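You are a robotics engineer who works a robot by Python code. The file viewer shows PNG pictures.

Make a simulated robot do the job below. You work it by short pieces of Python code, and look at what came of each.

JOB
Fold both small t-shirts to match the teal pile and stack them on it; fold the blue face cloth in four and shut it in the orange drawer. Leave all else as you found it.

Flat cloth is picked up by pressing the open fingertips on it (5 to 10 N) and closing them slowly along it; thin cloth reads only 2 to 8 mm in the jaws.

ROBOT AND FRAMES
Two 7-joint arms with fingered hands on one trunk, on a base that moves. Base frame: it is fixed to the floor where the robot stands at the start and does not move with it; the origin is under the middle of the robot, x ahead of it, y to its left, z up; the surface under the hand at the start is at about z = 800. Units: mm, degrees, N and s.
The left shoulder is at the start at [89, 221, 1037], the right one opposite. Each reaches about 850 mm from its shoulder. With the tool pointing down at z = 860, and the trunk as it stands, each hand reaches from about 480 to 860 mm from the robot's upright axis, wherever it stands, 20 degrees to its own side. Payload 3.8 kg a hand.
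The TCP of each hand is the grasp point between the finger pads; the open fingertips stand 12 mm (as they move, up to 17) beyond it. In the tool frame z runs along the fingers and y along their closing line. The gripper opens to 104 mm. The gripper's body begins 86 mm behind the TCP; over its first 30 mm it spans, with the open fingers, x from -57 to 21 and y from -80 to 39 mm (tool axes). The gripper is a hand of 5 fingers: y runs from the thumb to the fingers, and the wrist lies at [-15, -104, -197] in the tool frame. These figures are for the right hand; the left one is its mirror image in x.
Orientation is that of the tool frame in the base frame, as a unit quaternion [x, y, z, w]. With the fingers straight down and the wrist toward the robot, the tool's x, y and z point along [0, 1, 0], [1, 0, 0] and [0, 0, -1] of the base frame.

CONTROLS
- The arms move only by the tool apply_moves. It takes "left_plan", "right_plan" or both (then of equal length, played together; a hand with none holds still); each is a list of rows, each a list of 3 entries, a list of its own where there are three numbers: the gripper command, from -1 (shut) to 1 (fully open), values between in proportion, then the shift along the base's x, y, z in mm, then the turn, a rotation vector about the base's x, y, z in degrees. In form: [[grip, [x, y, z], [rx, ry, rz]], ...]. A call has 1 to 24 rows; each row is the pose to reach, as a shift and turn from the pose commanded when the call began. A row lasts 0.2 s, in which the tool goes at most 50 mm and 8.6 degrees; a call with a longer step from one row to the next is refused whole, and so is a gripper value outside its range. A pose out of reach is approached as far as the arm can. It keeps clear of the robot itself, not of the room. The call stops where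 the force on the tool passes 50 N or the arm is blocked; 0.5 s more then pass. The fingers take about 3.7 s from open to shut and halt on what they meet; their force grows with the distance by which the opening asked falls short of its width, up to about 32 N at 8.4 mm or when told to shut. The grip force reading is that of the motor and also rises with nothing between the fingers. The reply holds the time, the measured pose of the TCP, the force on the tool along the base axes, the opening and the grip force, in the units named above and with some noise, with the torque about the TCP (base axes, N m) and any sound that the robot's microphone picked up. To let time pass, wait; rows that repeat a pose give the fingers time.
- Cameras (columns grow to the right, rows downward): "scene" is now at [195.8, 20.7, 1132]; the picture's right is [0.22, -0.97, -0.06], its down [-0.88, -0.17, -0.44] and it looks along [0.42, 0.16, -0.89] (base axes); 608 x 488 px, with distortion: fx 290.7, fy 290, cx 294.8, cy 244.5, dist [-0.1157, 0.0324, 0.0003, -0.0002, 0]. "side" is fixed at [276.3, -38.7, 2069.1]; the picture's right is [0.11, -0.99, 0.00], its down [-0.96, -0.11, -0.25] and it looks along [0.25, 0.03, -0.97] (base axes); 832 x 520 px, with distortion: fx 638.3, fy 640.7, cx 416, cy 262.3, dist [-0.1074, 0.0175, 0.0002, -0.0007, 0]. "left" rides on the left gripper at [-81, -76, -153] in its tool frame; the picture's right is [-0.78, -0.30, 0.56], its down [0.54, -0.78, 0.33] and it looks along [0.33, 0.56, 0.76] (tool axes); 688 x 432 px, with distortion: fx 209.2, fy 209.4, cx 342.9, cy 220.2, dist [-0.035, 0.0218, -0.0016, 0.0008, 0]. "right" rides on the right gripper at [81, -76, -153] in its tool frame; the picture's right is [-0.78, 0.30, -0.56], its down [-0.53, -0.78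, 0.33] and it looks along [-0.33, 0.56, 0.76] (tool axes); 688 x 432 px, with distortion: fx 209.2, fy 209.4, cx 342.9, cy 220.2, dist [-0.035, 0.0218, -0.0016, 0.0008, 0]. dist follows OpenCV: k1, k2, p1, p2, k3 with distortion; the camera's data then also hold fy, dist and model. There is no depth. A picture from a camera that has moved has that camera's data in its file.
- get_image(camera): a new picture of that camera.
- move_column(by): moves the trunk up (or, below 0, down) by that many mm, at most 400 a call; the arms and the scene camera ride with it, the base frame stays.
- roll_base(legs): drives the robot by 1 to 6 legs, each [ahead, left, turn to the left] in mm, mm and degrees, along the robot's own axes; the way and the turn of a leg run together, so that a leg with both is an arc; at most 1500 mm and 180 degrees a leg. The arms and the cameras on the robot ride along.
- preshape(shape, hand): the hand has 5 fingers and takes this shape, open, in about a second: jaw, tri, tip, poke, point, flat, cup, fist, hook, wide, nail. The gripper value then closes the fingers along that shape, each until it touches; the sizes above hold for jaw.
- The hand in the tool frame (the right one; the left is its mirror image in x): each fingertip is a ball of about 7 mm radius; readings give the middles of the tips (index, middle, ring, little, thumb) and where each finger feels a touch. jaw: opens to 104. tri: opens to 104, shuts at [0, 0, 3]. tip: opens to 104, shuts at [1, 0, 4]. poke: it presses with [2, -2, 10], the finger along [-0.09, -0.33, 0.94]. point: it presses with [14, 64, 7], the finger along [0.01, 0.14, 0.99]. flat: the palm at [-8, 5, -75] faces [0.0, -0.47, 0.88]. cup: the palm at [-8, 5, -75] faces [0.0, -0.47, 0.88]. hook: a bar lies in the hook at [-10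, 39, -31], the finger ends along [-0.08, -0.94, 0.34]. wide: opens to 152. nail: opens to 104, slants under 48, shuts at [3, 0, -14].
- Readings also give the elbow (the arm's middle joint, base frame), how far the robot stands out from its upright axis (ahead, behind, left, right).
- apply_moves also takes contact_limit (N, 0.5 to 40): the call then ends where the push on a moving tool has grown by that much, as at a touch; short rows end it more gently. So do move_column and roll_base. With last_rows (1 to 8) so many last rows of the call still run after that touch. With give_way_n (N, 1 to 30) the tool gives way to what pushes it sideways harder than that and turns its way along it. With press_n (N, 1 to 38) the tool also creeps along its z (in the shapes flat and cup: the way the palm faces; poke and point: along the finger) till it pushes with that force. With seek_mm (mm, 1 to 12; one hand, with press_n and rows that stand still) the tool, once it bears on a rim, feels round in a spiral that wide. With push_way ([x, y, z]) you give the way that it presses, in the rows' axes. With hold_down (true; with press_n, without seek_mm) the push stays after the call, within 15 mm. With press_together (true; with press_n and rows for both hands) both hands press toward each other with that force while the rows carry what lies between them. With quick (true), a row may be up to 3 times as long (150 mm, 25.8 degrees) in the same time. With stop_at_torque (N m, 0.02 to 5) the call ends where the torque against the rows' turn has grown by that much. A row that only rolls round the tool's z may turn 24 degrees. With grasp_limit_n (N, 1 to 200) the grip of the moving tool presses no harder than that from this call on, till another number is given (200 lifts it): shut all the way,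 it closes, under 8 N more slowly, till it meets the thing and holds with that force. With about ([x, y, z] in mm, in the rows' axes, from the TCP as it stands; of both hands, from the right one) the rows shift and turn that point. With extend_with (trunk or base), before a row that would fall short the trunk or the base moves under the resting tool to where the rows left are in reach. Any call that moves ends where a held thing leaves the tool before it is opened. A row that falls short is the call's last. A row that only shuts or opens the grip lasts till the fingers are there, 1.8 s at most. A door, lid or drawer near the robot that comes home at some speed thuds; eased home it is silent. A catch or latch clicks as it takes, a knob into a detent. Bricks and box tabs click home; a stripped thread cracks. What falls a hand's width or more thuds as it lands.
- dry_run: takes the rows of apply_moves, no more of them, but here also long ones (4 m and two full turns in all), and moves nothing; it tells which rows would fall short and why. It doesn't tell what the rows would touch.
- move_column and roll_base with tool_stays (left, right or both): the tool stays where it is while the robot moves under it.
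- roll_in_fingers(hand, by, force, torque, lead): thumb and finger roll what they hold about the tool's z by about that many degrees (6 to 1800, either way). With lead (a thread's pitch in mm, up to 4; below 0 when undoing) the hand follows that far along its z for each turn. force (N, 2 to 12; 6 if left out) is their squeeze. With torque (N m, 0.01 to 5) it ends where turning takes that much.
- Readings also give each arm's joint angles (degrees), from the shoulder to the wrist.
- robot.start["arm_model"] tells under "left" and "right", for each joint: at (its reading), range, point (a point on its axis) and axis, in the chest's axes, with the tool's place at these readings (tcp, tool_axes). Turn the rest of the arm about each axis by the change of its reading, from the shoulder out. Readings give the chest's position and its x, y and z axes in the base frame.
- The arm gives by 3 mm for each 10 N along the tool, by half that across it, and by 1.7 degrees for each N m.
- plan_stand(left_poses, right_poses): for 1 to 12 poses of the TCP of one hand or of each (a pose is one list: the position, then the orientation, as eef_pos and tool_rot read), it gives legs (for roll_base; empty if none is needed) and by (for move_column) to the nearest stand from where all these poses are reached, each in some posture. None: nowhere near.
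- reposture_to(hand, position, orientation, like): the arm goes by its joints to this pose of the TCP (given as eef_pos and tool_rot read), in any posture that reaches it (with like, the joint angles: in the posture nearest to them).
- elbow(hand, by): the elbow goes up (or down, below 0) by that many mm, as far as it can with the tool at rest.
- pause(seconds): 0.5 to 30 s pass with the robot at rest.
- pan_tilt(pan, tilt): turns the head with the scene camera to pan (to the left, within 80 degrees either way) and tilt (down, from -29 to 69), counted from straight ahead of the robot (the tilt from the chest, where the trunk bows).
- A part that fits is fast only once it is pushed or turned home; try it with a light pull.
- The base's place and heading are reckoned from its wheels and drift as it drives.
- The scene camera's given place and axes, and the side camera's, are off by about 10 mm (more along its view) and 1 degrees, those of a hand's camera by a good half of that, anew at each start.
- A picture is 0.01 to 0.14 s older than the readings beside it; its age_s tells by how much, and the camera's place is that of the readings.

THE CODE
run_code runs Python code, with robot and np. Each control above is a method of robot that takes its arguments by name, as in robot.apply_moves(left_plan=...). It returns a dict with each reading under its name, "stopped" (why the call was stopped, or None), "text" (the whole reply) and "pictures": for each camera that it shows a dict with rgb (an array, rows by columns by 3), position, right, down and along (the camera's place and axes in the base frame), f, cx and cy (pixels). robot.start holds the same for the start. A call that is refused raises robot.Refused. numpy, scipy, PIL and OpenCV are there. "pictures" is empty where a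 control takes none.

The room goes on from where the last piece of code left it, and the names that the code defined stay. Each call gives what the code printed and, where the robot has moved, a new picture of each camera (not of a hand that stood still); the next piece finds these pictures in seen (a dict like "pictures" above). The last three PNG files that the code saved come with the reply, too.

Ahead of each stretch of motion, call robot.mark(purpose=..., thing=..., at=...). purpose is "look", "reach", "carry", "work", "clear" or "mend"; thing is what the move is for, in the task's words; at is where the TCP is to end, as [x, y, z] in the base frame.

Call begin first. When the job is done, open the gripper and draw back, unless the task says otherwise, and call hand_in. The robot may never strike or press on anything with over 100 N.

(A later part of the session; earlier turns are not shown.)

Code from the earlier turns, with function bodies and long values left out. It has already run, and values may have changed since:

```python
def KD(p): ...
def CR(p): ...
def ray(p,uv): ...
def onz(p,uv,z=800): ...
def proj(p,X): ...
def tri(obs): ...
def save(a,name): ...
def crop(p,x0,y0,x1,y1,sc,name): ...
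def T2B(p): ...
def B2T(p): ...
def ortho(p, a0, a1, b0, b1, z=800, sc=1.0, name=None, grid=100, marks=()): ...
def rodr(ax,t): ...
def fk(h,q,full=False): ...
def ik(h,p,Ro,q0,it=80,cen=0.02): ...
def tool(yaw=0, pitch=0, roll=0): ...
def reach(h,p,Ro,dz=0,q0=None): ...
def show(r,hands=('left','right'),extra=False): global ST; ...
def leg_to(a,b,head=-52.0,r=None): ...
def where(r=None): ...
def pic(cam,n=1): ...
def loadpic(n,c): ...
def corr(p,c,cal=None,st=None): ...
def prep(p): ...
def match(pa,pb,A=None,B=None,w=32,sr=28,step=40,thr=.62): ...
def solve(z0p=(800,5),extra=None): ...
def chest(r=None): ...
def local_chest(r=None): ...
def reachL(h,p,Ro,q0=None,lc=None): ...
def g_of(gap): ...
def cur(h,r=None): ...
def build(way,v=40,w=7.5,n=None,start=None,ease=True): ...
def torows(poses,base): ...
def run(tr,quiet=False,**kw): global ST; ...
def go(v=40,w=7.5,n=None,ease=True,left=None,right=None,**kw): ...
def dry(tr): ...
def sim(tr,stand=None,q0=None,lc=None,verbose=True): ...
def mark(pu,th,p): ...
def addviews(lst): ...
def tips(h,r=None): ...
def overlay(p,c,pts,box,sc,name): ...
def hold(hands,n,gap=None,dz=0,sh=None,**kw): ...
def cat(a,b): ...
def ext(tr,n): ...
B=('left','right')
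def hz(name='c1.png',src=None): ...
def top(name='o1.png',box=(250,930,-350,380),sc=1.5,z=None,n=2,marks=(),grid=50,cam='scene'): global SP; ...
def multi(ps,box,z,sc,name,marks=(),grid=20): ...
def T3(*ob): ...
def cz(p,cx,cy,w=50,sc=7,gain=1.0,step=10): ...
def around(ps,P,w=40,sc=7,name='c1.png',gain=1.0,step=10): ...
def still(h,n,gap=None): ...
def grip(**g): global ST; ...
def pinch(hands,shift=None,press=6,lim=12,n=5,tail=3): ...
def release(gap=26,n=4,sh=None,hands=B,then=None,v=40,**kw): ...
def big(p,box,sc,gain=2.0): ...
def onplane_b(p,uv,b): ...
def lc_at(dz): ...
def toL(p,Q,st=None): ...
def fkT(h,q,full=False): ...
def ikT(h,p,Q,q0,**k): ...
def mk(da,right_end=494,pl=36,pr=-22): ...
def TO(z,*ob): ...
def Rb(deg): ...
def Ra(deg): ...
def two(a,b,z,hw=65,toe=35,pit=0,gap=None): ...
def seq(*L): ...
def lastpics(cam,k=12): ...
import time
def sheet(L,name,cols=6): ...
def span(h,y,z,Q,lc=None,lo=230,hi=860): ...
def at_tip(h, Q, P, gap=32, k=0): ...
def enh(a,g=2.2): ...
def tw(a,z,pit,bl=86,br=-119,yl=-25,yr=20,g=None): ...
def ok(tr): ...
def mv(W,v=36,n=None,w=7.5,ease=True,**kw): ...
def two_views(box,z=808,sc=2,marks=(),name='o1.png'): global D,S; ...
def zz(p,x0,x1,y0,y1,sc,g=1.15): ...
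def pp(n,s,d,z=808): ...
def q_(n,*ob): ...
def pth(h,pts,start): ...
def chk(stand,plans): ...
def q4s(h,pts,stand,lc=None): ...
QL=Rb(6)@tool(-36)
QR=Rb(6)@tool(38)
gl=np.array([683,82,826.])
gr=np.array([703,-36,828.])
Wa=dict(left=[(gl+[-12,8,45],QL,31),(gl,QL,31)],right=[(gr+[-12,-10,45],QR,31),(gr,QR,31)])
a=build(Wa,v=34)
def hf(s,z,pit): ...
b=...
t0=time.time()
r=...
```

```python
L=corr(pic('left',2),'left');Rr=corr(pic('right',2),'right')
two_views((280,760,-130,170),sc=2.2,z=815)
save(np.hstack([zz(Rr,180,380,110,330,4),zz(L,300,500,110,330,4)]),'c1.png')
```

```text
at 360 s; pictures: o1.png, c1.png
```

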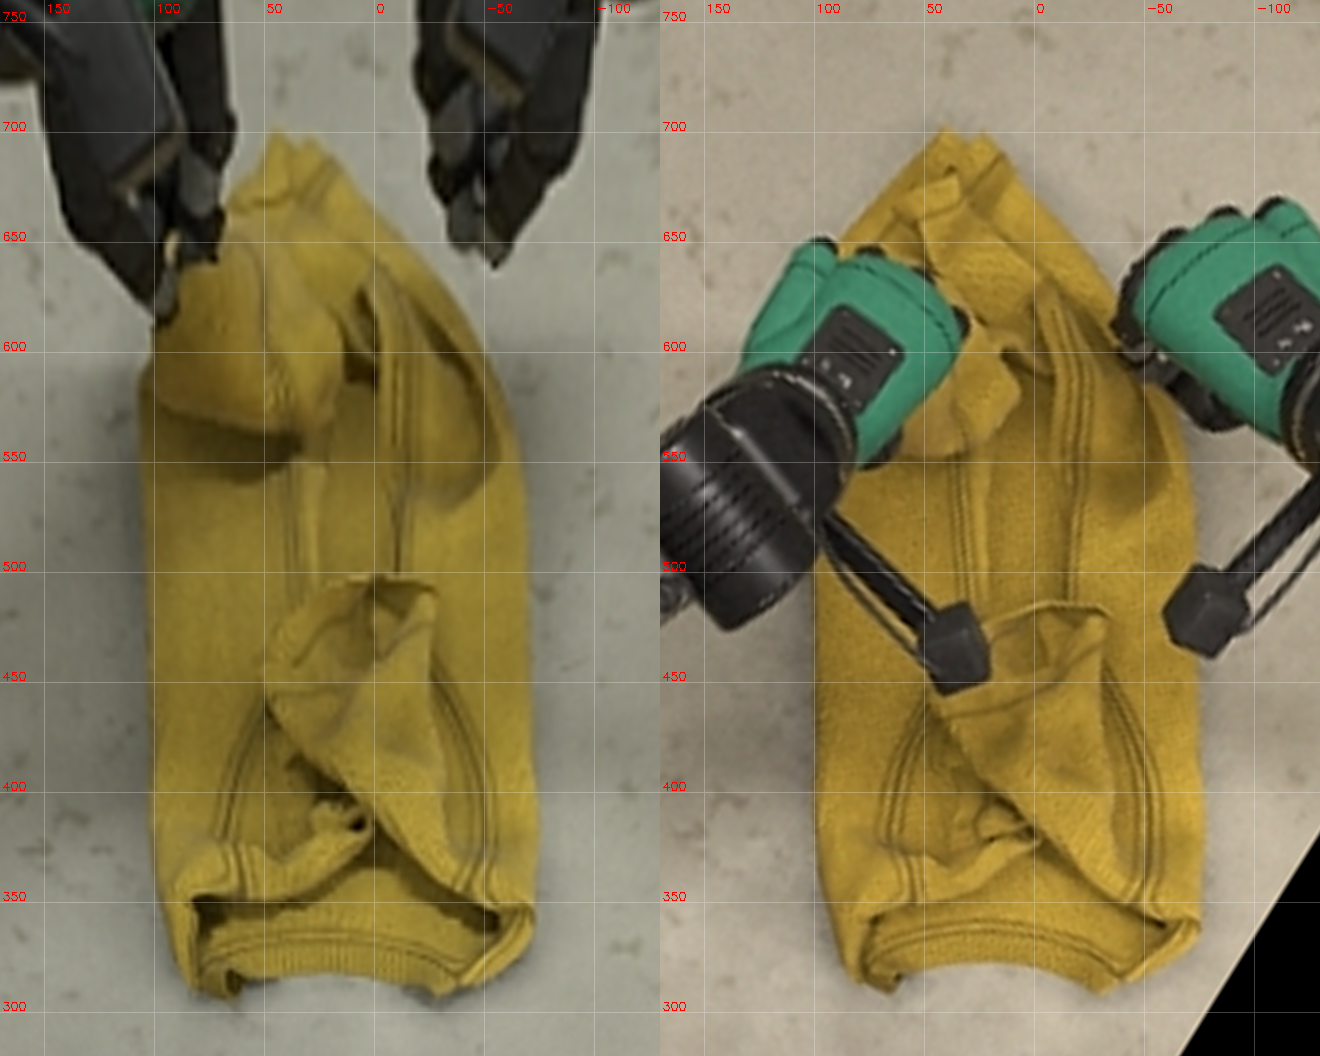

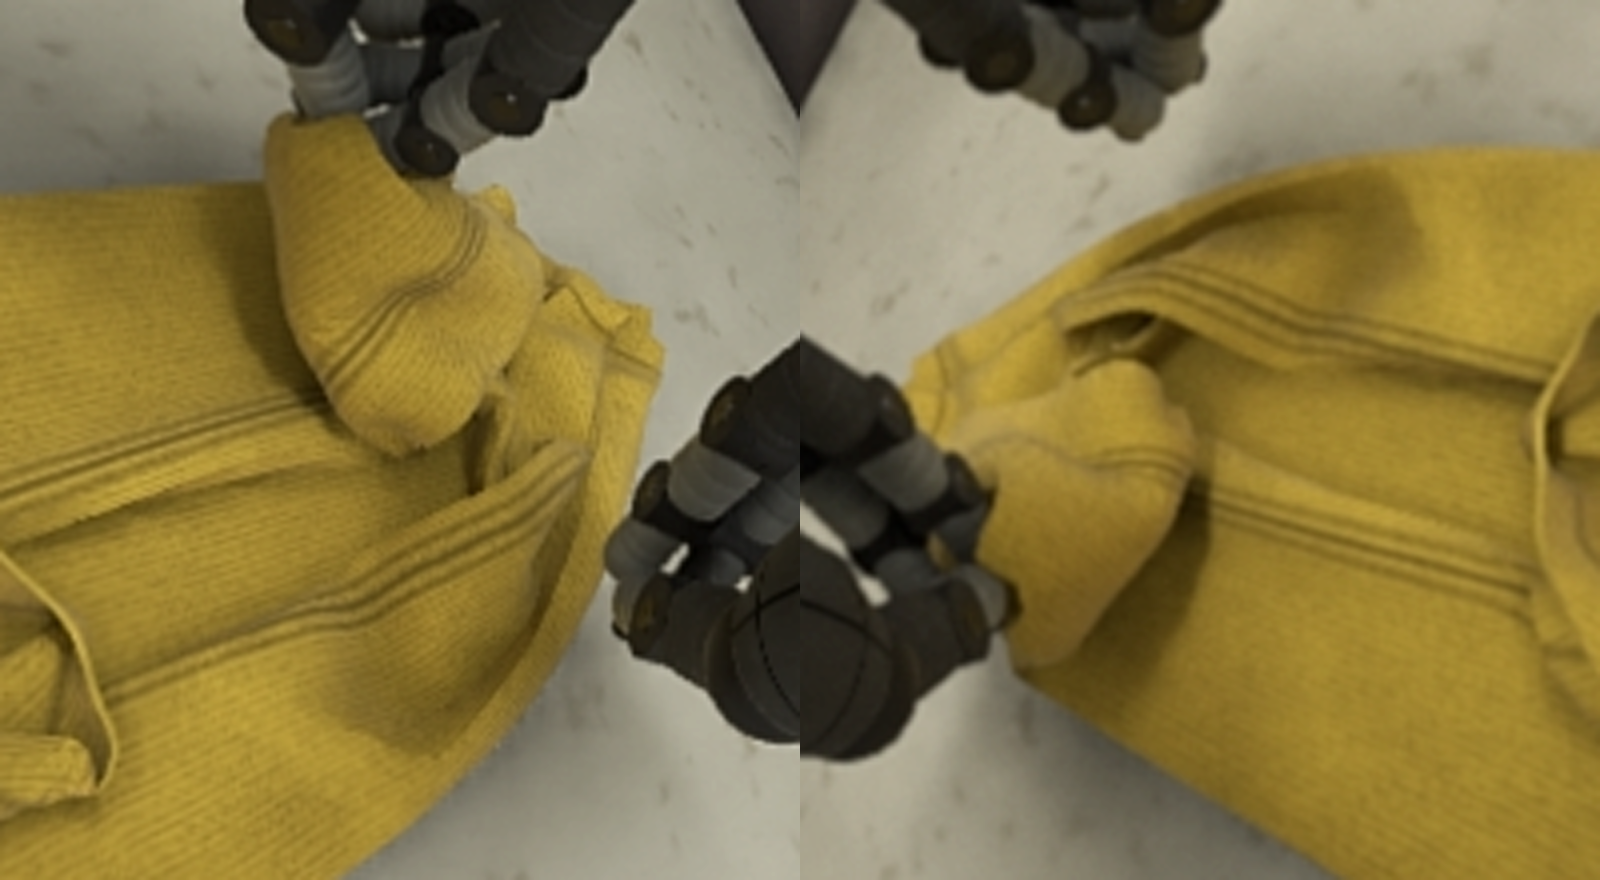

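```python
t0=time.time()
mark('mend','yellow t-shirt',(690,84,822))
r=mv(dict(left=[([630,84,872],Rb(10)@tool(-36)),([675,80,842],Rb(12)@tool(-36)),([690,80,823],Rb(12)@tool(-36))],
          right=[([600,-62,885],Rb(10)@tool(38),16),([630,-80,885],Rb(12)@tool(40),32),([645,-85,882],Rb(12)@tool(40),42)]),v=18)
print(time.time()-t0);two_views((280,760,-130,170),sc=2.2,z=812)
```

```text
t 362.1 stopped None
left T [689.   79.2 823.9] y [0.79, -0.59, 0.17] z [0.21, -0.0, -0.98] F [-1.3 -0.   0.3] gap 2.8 gf 14.0 q [70.5, 16.0, -62.8, 48.2, 60.6, -38.7, -12.5] elb [ 271.4  279.1 1039. ]
right T [644.3 -84.7 882.6] y [0.75, 0.64, 0.16] z [0.21, -0.0, -0.98] F [-0.4  0.4  0. ] gap 42.6 gf 0.0 q [71.5, 29.3, -64.5, 71.9, 60.4, -47.0, -4.5] elb [ 253.7 -337.9 1052. ]
  | left joints allow a turn about the tool's z of: [20.0, -80.0]
  | right joints allow a turn about the tool's z of: [120.0, -50.0]
16.230415105819702
at 362 s; pictures: scene, right, left, side, o1.png
```

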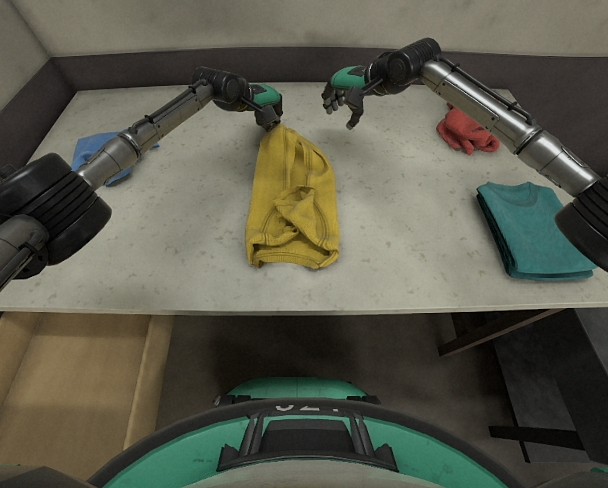

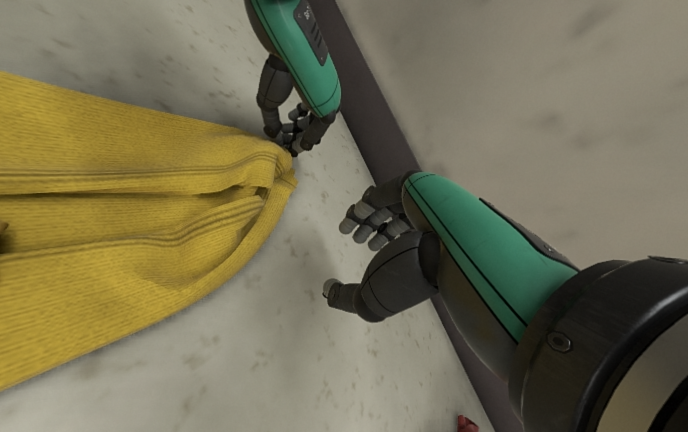

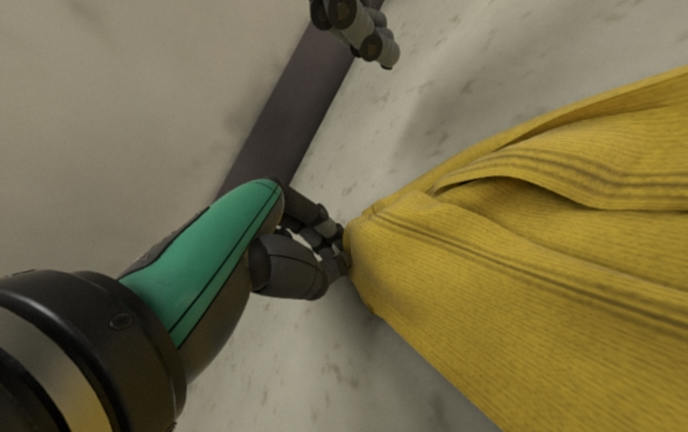

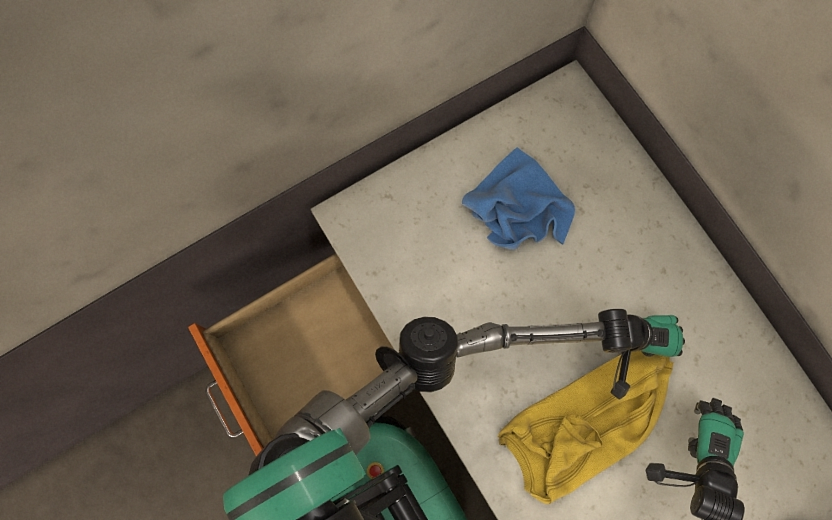

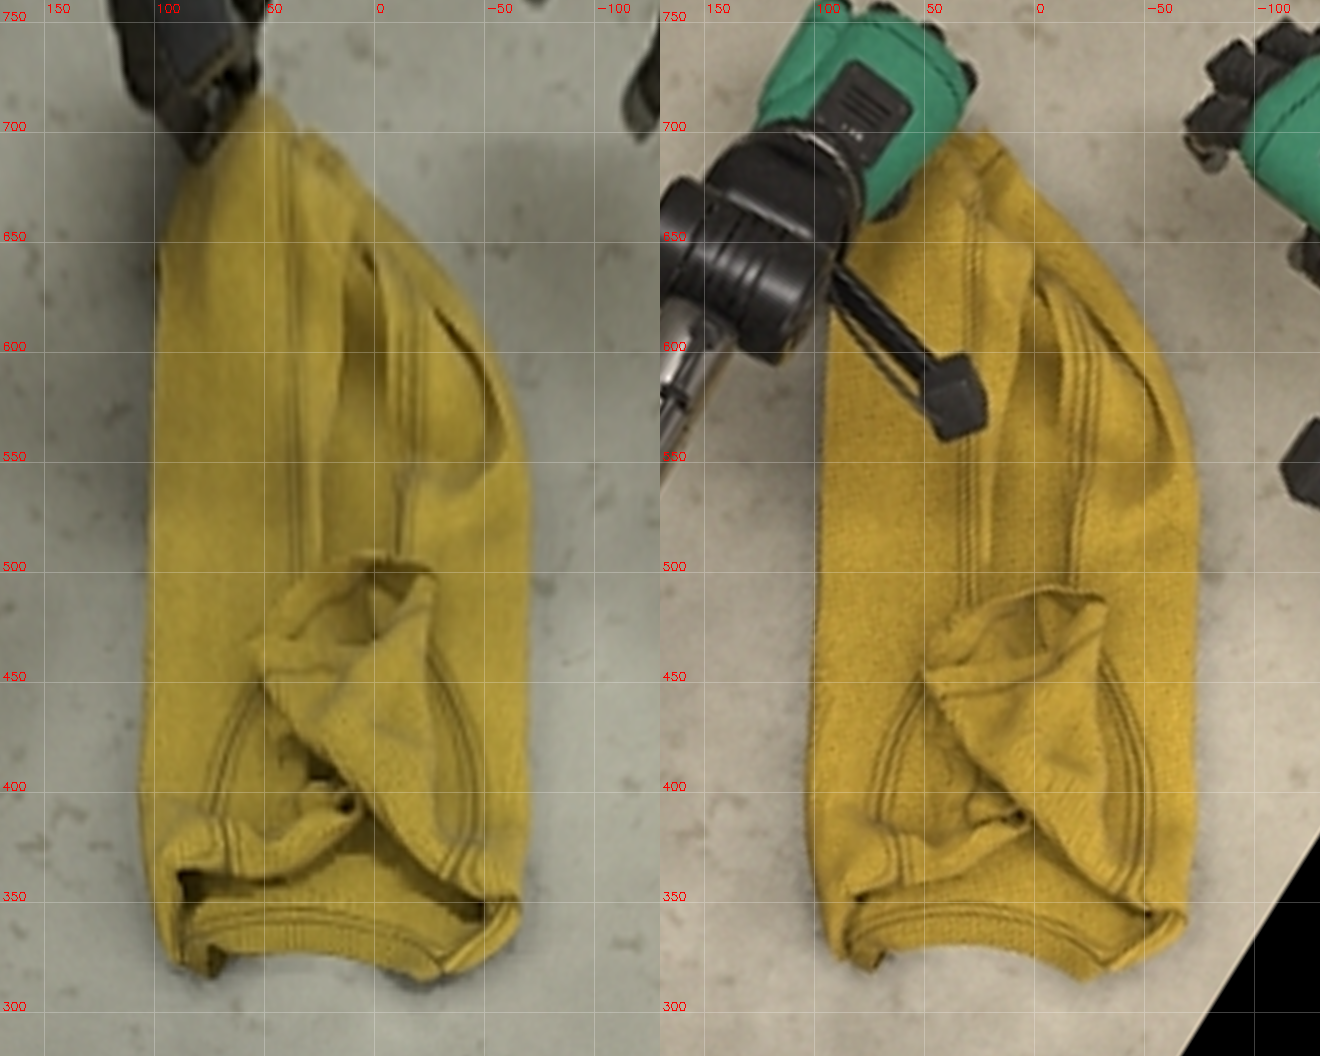

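```python
t0=time.time()
QR=Rb(12)@tool(55,10);QL=Rb(12)@tool(-36)
a=build(dict(left=[([689,88,823],QL),([688,95,823],QL)],right=[([660,-25,868],QR,14),([664,-3,830],QR,12)]),v=20,n=7)
b=build(dict(left=[([688,92,823],)],right=[([700,-47,816],Rb(14)@tool(45,5))]),v=14,start={h:a[h][-1][:2] for h in B})
if ok(cat(a,b)):
    r=run(a)
    if not r['stopped']:
        r=run(hold(['right'],5,dz=-8),press_n=4);print(tips('right'));hz()
print(time.time()-t0)
```

```text
t 364.1 stopped None
left T [687.8  95.7 822.9] y [0.79, -0.59, 0.17] z [0.21, 0.0, -0.98] F [-1.  -0.6 -0.1] gap 2.8 gf 13.9 q [69.8, 18.2, -62.1, 49.7, 61.6, -38.9, -13.9] elb [ 267.8  290.8 1036.9]
right T [663.6  -3.4 830.1] y [0.52, 0.8, 0.29] z [0.3, 0.14, -0.94] F [-0.4  0.8 -0.3] gap 13.7 gf 0.1 q [67.5, 14.1, -60.4, 50.4, 79.5, -35.8, -43.0] elb [ 266.3 -265.2 1026.1]
  | left joints allow a turn about the tool's z of: [20.0, -90.0]
  | right joints allow a turn about the tool's z of: [0.0, -20.0]
t 365.5 stopped None
right T [666.2  -1.6 815. ] y [0.52, 0.81, 0.29] z [0.3, 0.14, -0.94] F [-1.2  0.3  2.2] gap 13.4 gf 0.1 q [66.8, 11.9, -59.4, 46.3, 81.1, -34.8, -47.3] elb [ 266.3 -253.6 1021.9]
  | right joints allow a turn about the tool's z of: [0.0, -20.0]
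[[669.9  13.6 814.7]
 [682.7   3.3 816.8]
 [695.6  -6.3 824. ]
 [703.7 -15.  838.5]
 [659.7 -12.4 808.1]]
23.985313892364502
at 366 s; pictures: scene, right, left, side, c1.png
```

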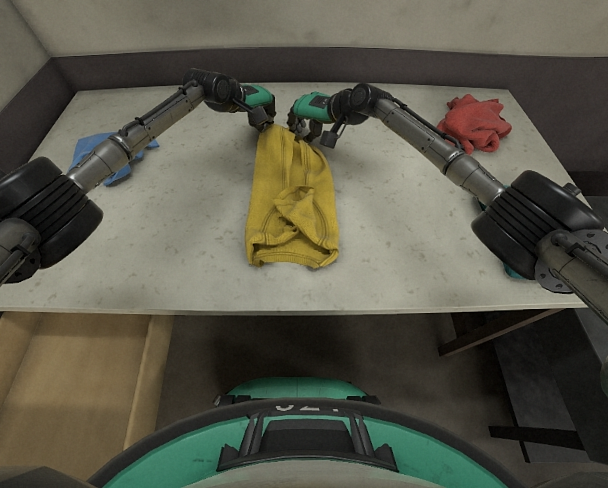

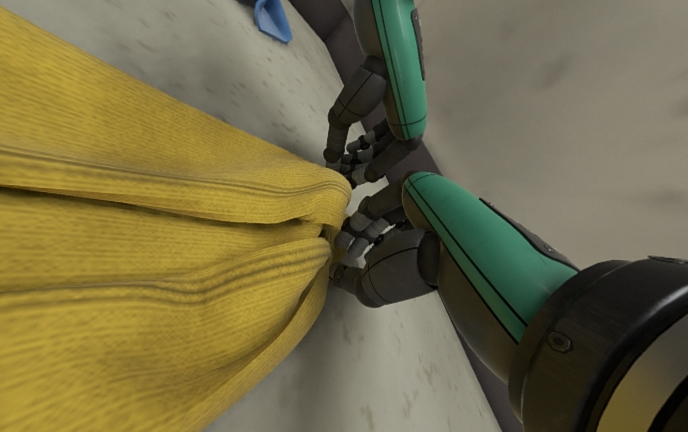

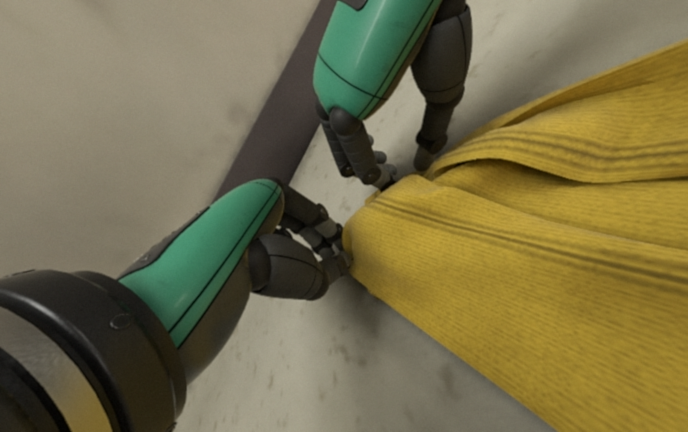

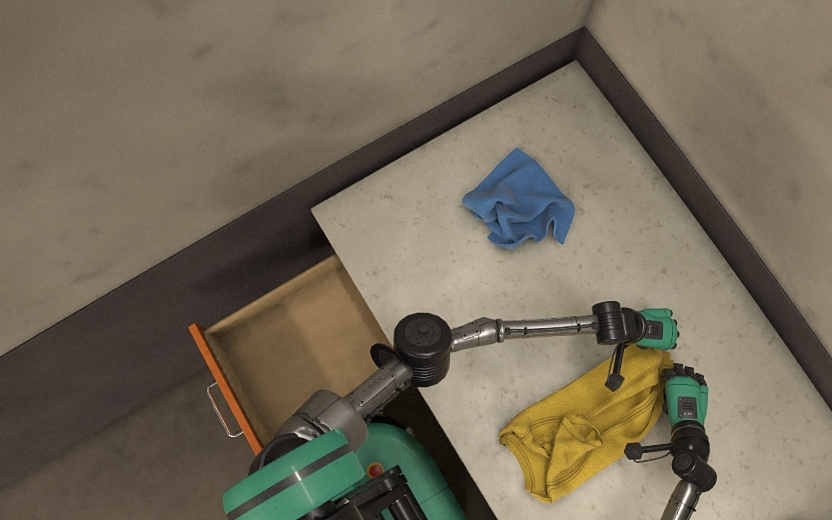

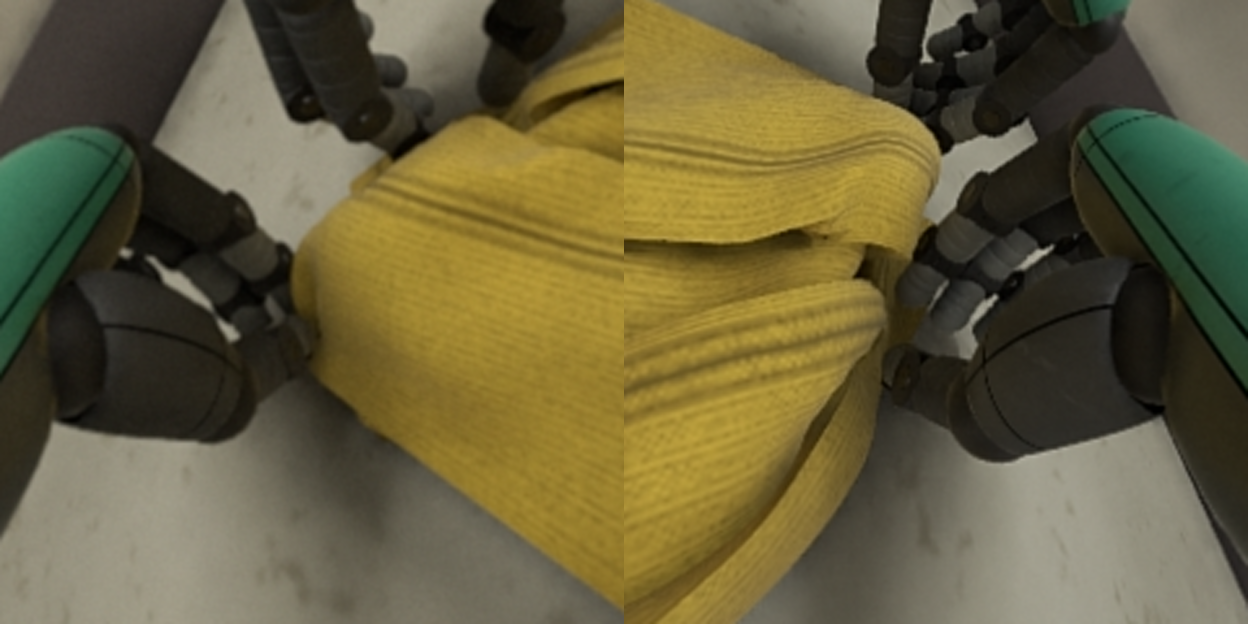

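```python
t0=time.time()
pR=cur('right')[0];QR=Rb(10)@tool(52,-8)
tr=build(dict(right=[(pR+[-2,0,0],QR),(pR+[14,-24,-1],QR),(pR+[32,-58,-1],Rb(12)@tool(42,-8))]),v=12)
if ok(tr): r=run(tr,press_n=4)
print(time.time()-t0,tips('right'));two_views((280,760,-130,170),sc=2.2,z=812)
```

```text
right hand would fall short: row 5, 6, 7, 8, 9, 10 (row 5: the arm is stretched; short by 5.0 mm and 0.0 degrees; the last pose is in reach with the trunk moved by -100.0 mm; with extend_with the robot looks for a place from which the rows are in reach)
right fingertips at the last pose, as now bent (base frame): [[396.0, -584.0, 809.0], [393.0, -601.0, 811.0], [391.0, -617.0, 818.0], [391.0, -629.0, 831.0], [369.0, -585.0, 810.0]]
0.5176684856414795 [[669.9  13.6 814.7]
 [682.7   3.3 816.8]
 [695.6  -6.3 824. ]
 [703.7 -15.  838.5]
 [659.7 -12.4 808.1]]
at 366 s; pictures: scene, side, o1.png
```

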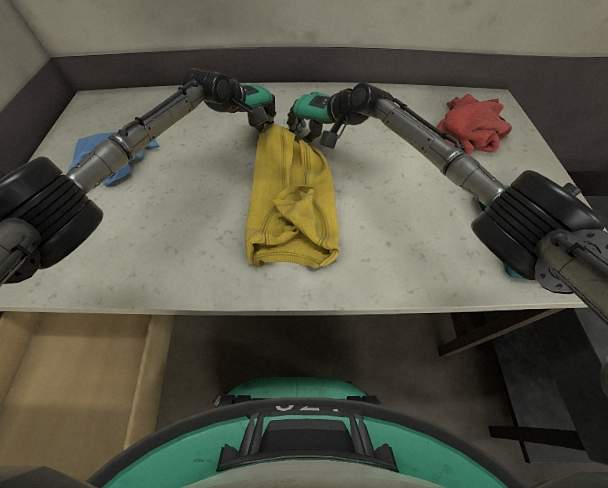

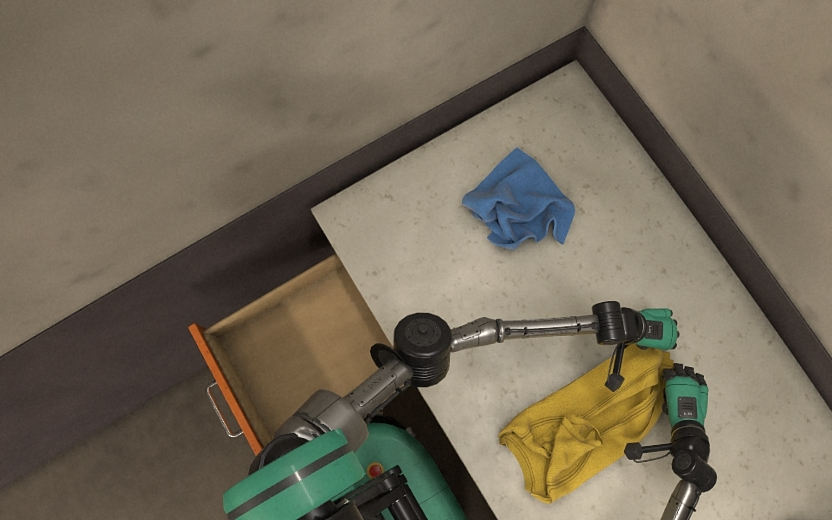

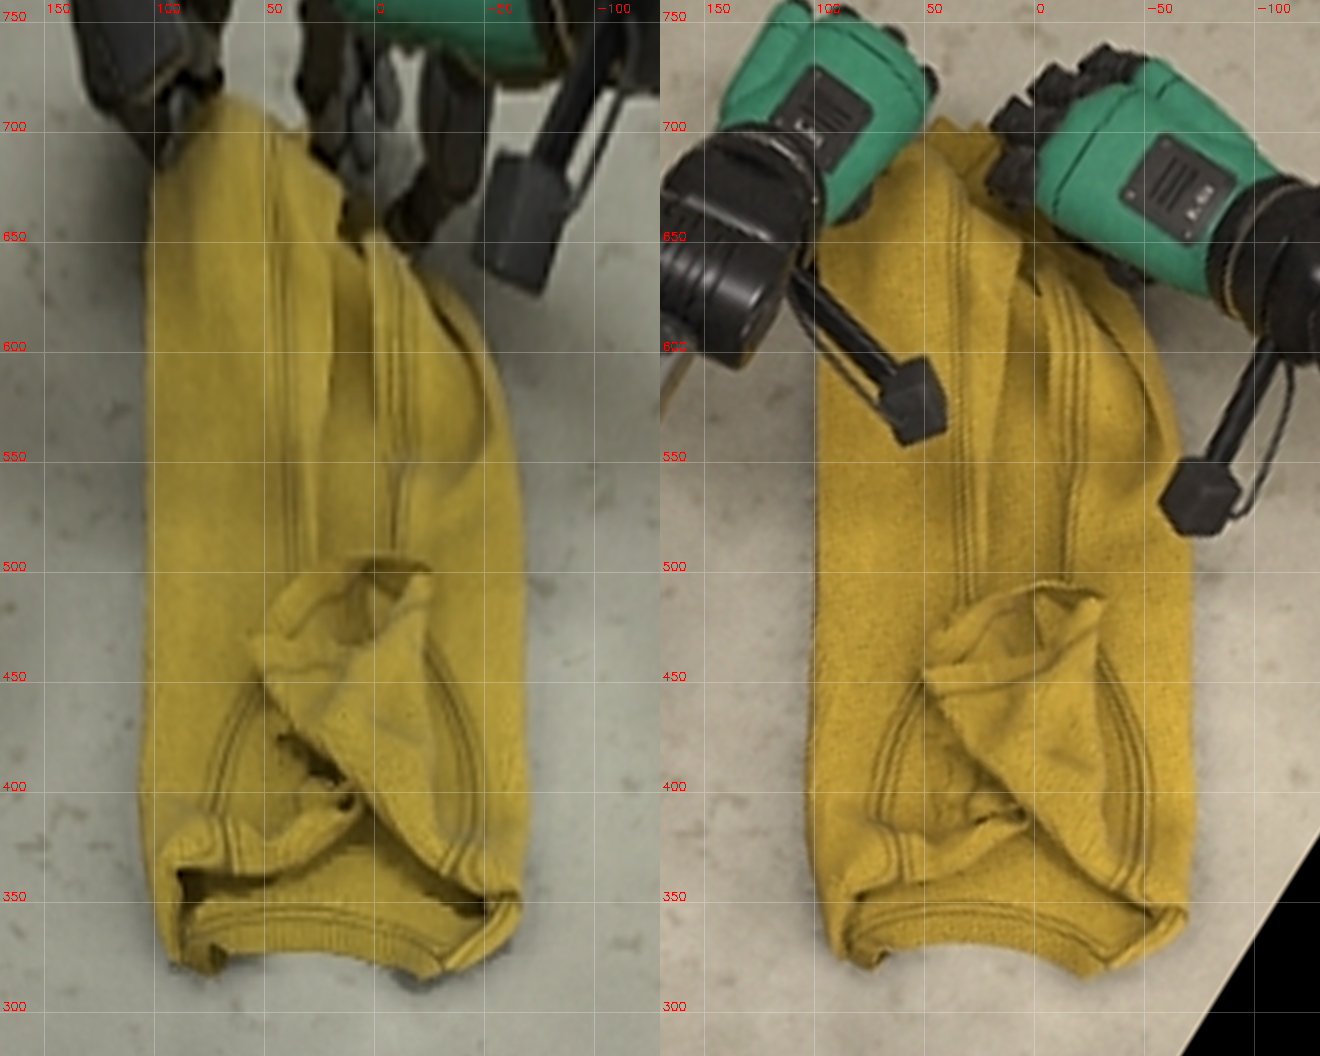

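```python
t0=time.time()
r=robot.roll_base(legs=[[35,0,0]],tool_stays='both');show(r);print(where())
if not r['stopped']:
    pR=cur('right')[0];QR=Rb(10)@tool(52,-8)
    tr=build(dict(right=[(pR+[-2,0,0],QR),(pR+[14,-24,-1],QR),(pR+[30,-58,-1],Rb(13)@tool(42,-8))]),v=12);sim(tr)
    if ok(tr): r=run(tr,press_n=4)
print(time.time()-t0,tips('right'));two_views((280,760,-130,170),sc=2.2,z=812)
```

```text
t 367.3 stopped None
left T [688.3  96.  823.2] y [0.79, -0.59, 0.17] z [0.21, 0.0, -0.98] F [-1.  -0.5 -0.1] gap 2.8 gf 14.1 q [66.8, 26.3, -64.8, 65.4, 55.5, -40.4, -2.1] elb [ 285.1  329.2 1028.9]
right T [666.6  -1.4 815. ] y [0.52, 0.8, 0.29] z [0.3, 0.14, -0.94] F [-0.2  1.   1.7] gap 14.3 gf 0.1 q [63.1, 19.9, -62.3, 62.6, 72.3, -34.0, -33.1] elb [ 285.3 -292.8 1008.1]
  | right_touch: [-, -, -, -, [3.2, -17.5, 11.4]]
[-5.6  1.8  0.2]
right bad [] of 10 elbow min 1014 margin 32 q [ 72.  15. -66.  50.  61. -47. -14.]
t 369.8 stopped None
right T [697.  -58.8 811.6] y [0.75, 0.66, 0.03] z [0.12, -0.09, -0.99] F [-0.9  0.7  2.6] gap 14.3 gf 0.1 q [71.9, 14.1, -65.8, 48.7, 60.6, -46.4, -14.0] elb [ 309.4 -263.4 1043.1]
  | right joints allow a turn about the tool's z of: [80.0, -20.0]
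29.327000856399536 [[704.1 -45.5 807.6]
 [714.2 -58.5 809.7]
 [725.5 -70.2 816.4]
 [734.5 -79.8 830.7]
 [687.1 -68.1 808.5]]
at 370 s; pictures: scene, right, side, o1.png
```

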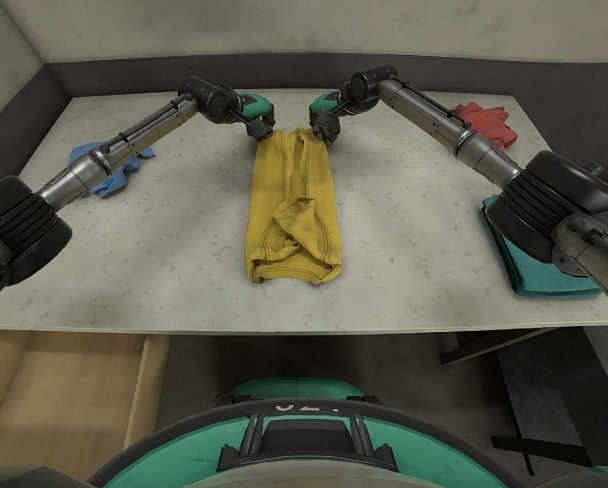

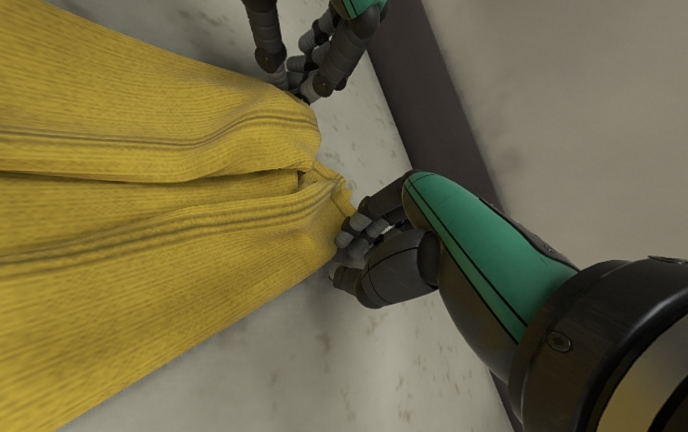

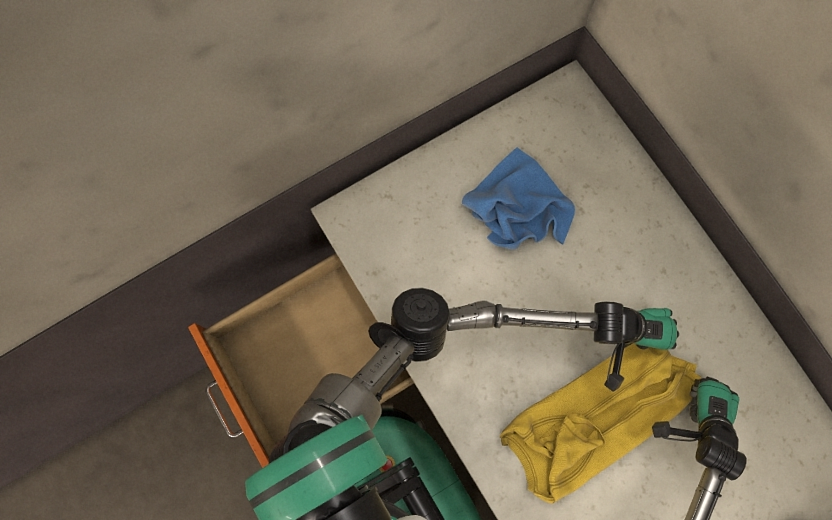

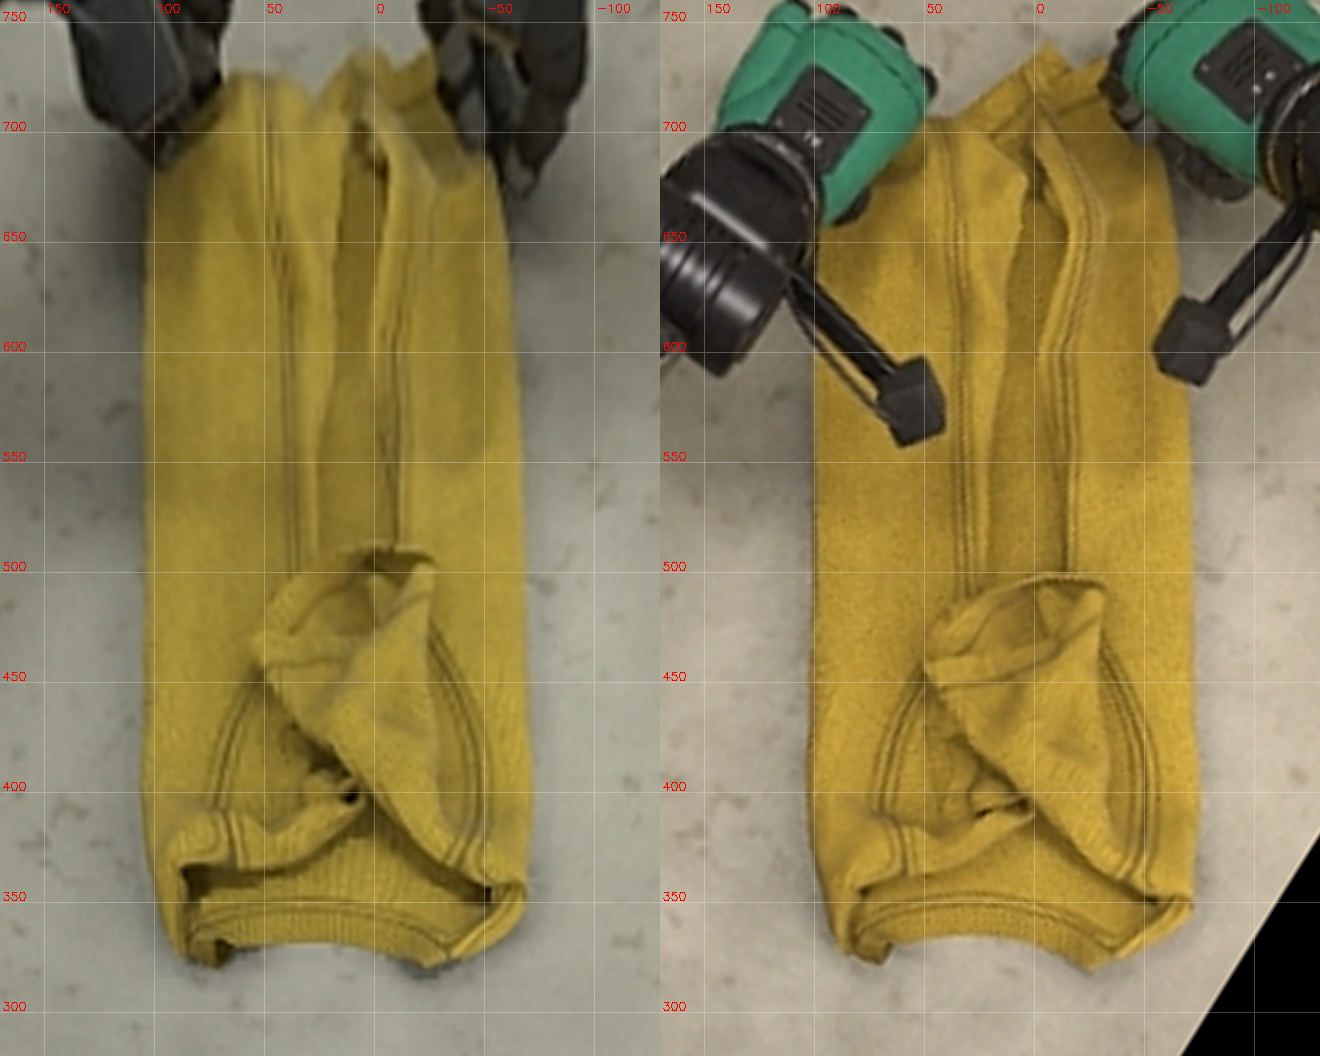

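```python
t0=time.time()
mark('mend','yellow t-shirt',(688,-39,815))
pR=cur('right')[0];QR=Rb(8)@tool(26)
r=mv(dict(right=[(pR+[0,-2,24],None,16),([690,-45,852],QR,42),([688,-39,822],QR,42)]),n=9)
if r and not r['stopped']:
    r=pinch(['right'],shift={'right':-10},press=7,lim=14,n=7)
    hz()
print(time.time()-t0)
```

```text
t 372.9 stopped None
right T [688.6 -40.4 820.9] y [0.89, 0.45, 0.12] z [0.13, 0.0, -0.99] F [-0.   0.1  0. ] gap 41.7 gf 0.1 q [68.2, 17.2, -64.9, 60.4, 44.4, -46.4, 15.4] elb [ 299.9 -278.7 1028. ]
  | right joints allow a turn about the tool's z of: [80.0, -40.0]
pressed [('right', array([689.6, -39.5, 815.4]), 8.7)]
t 376.4 stopped None
right T [682.3 -43.5 810.1] y [0.89, 0.44, 0.13] z [0.14, 0.0, -0.99] F [1.3 0.8 6.9] gap 10.9 gf 14.0 q [66.3, 18.4, -64.9, 62.3, 42.3, -45.2, 17.3] elb [ 293.6 -285.1 1019.9]
  | left_mean force: [-0.81, 0.5, -0.11]
  | right_mean force: [1.5, -1.22, 7.75]
  | right joints allow a turn about the tool's z of: [80.0, -40.0]
44.8019073009491
at 376 s; pictures: scene, right, side, c1.png
```

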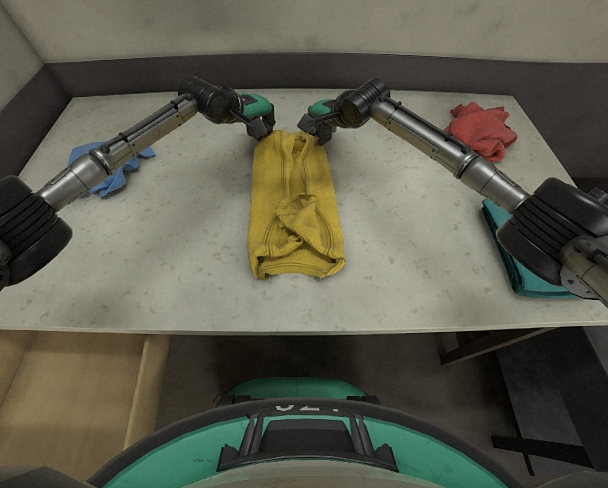

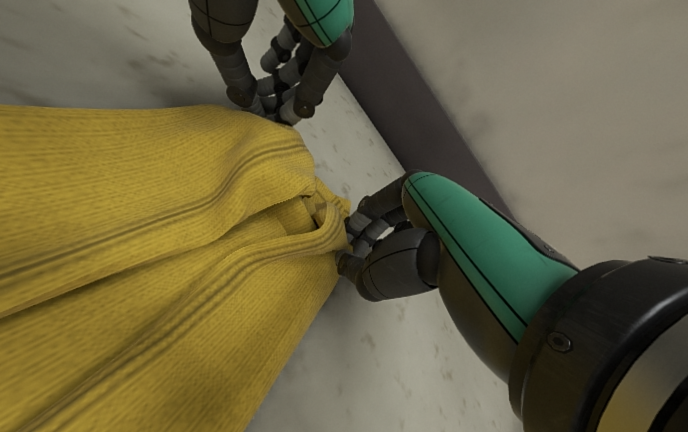

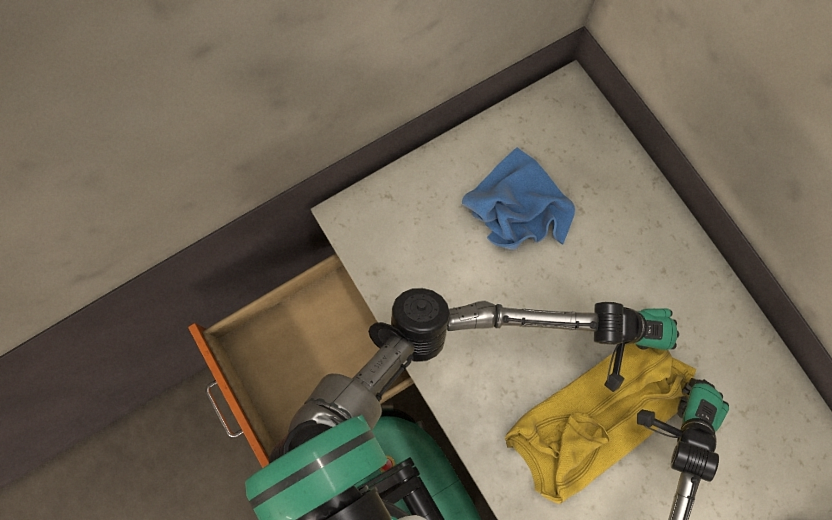

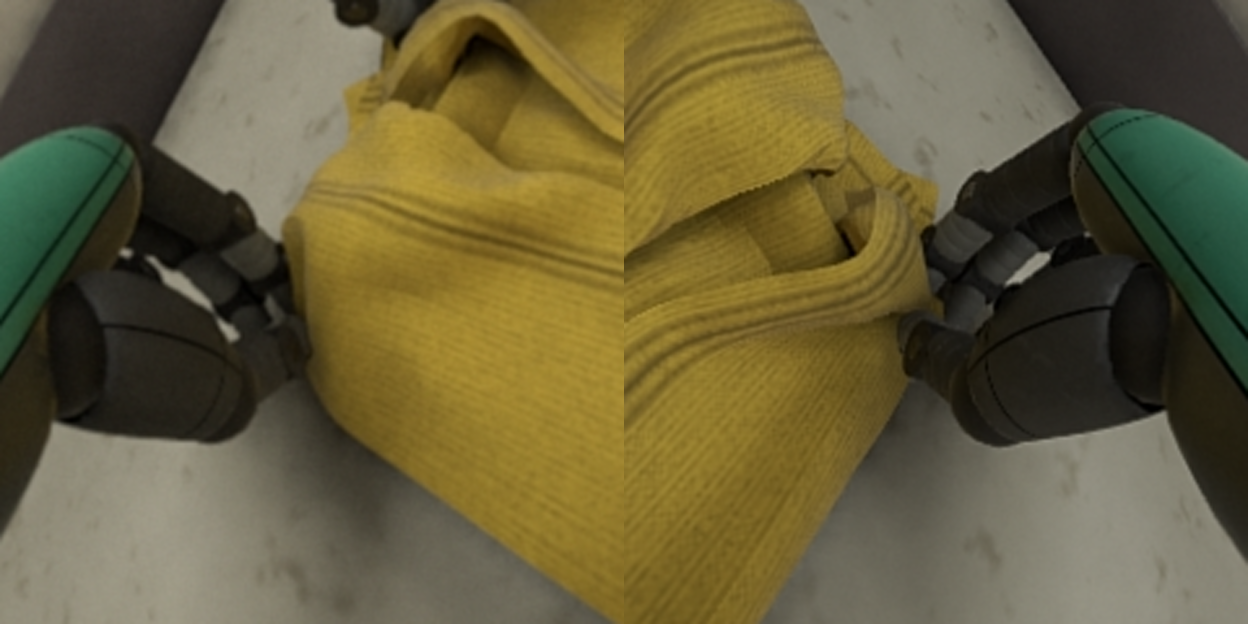

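```python
t0=time.time()
mark('work','yellow t-shirt',(440,88,862))
def h2(a,z,pit,bl=90,br=-46): return dict(left=([a,bl,z],Rb(pit)@tool(-36)),right=([a-2,br,z],Rb(pit)@tool(30)))
pL,pR=cur('left')[0],cur('right')[0]
r=mv(dict(left=[([684,93,838],)],right=[([680,-44,834],)]),n=4)
if r and not r['stopped'] and min(r['left_finger_gap'],r['right_finger_gap'])>1:
    r=mv(seq(h2(640,895,12),h2(565,935,16),h2(490,905,24),h2(440,864,30)),v=24)
print(time.time()-t0);two_views((280,640,-130,170),sc=2.4,z=818)
```

```text
t 377.7 stopped None
left T [684.7  93.1 837.3] y [0.79, -0.59, 0.17] z [0.21, 0.0, -0.98] F [-0.9 -0.  -0.2] gap 2.8 gf 14.2 q [67.4, 27.2, -64.4, 68.2, 54.6, -42.4, -0.2] elb [ 285.4  334.1 1031.8]
right T [679.6 -45.7 828.4] y [0.89, 0.44, 0.12] z [0.13, -0.0, -0.99] F [ 0.   0.2 -0.2] gap 6.7 gf 13.8 q [67.2, 19.8, -64.1, 65.6, 42.8, -48.6, 17.8] elb [ 294.6 -292.3 1025. ]
  | left joints allow a turn about the tool's z of: [50.0, -110.0]
  | right joints allow a turn about the tool's z of: [80.0, -50.0]
t 381.3 stopped None
left T [439.3  90.7 864. ] y [0.7, -0.59, 0.4] z [0.5, 0.0, -0.86] F [-1.  -0.3 -0.5] gap 2.8 gf 13.9 q [37.0, 59.9, -63.9, 136.4, -4.7, -51.8, 47.6] elb [ 139.1  463.9 1015.9]
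right T [437.8 -45.7 864.4] y [0.75, 0.5, 0.43] z [0.5, 0.0, -0.87] F [-0.3  0.4  0.3] gap 3.4 gf 13.8 q [41.0, 50.2, -70.2, 134.5, -10.6, -62.4, 53.9] elb [ 167.1 -424.7  989. ]
  | left joints allow a turn about the tool's z of: [280.0, -130.0]
  | right joints allow a turn about the tool's z of: [110.0, -290.0]
36.51808309555054
at 381 s; pictures: scene, right, left, side, o1.png
```

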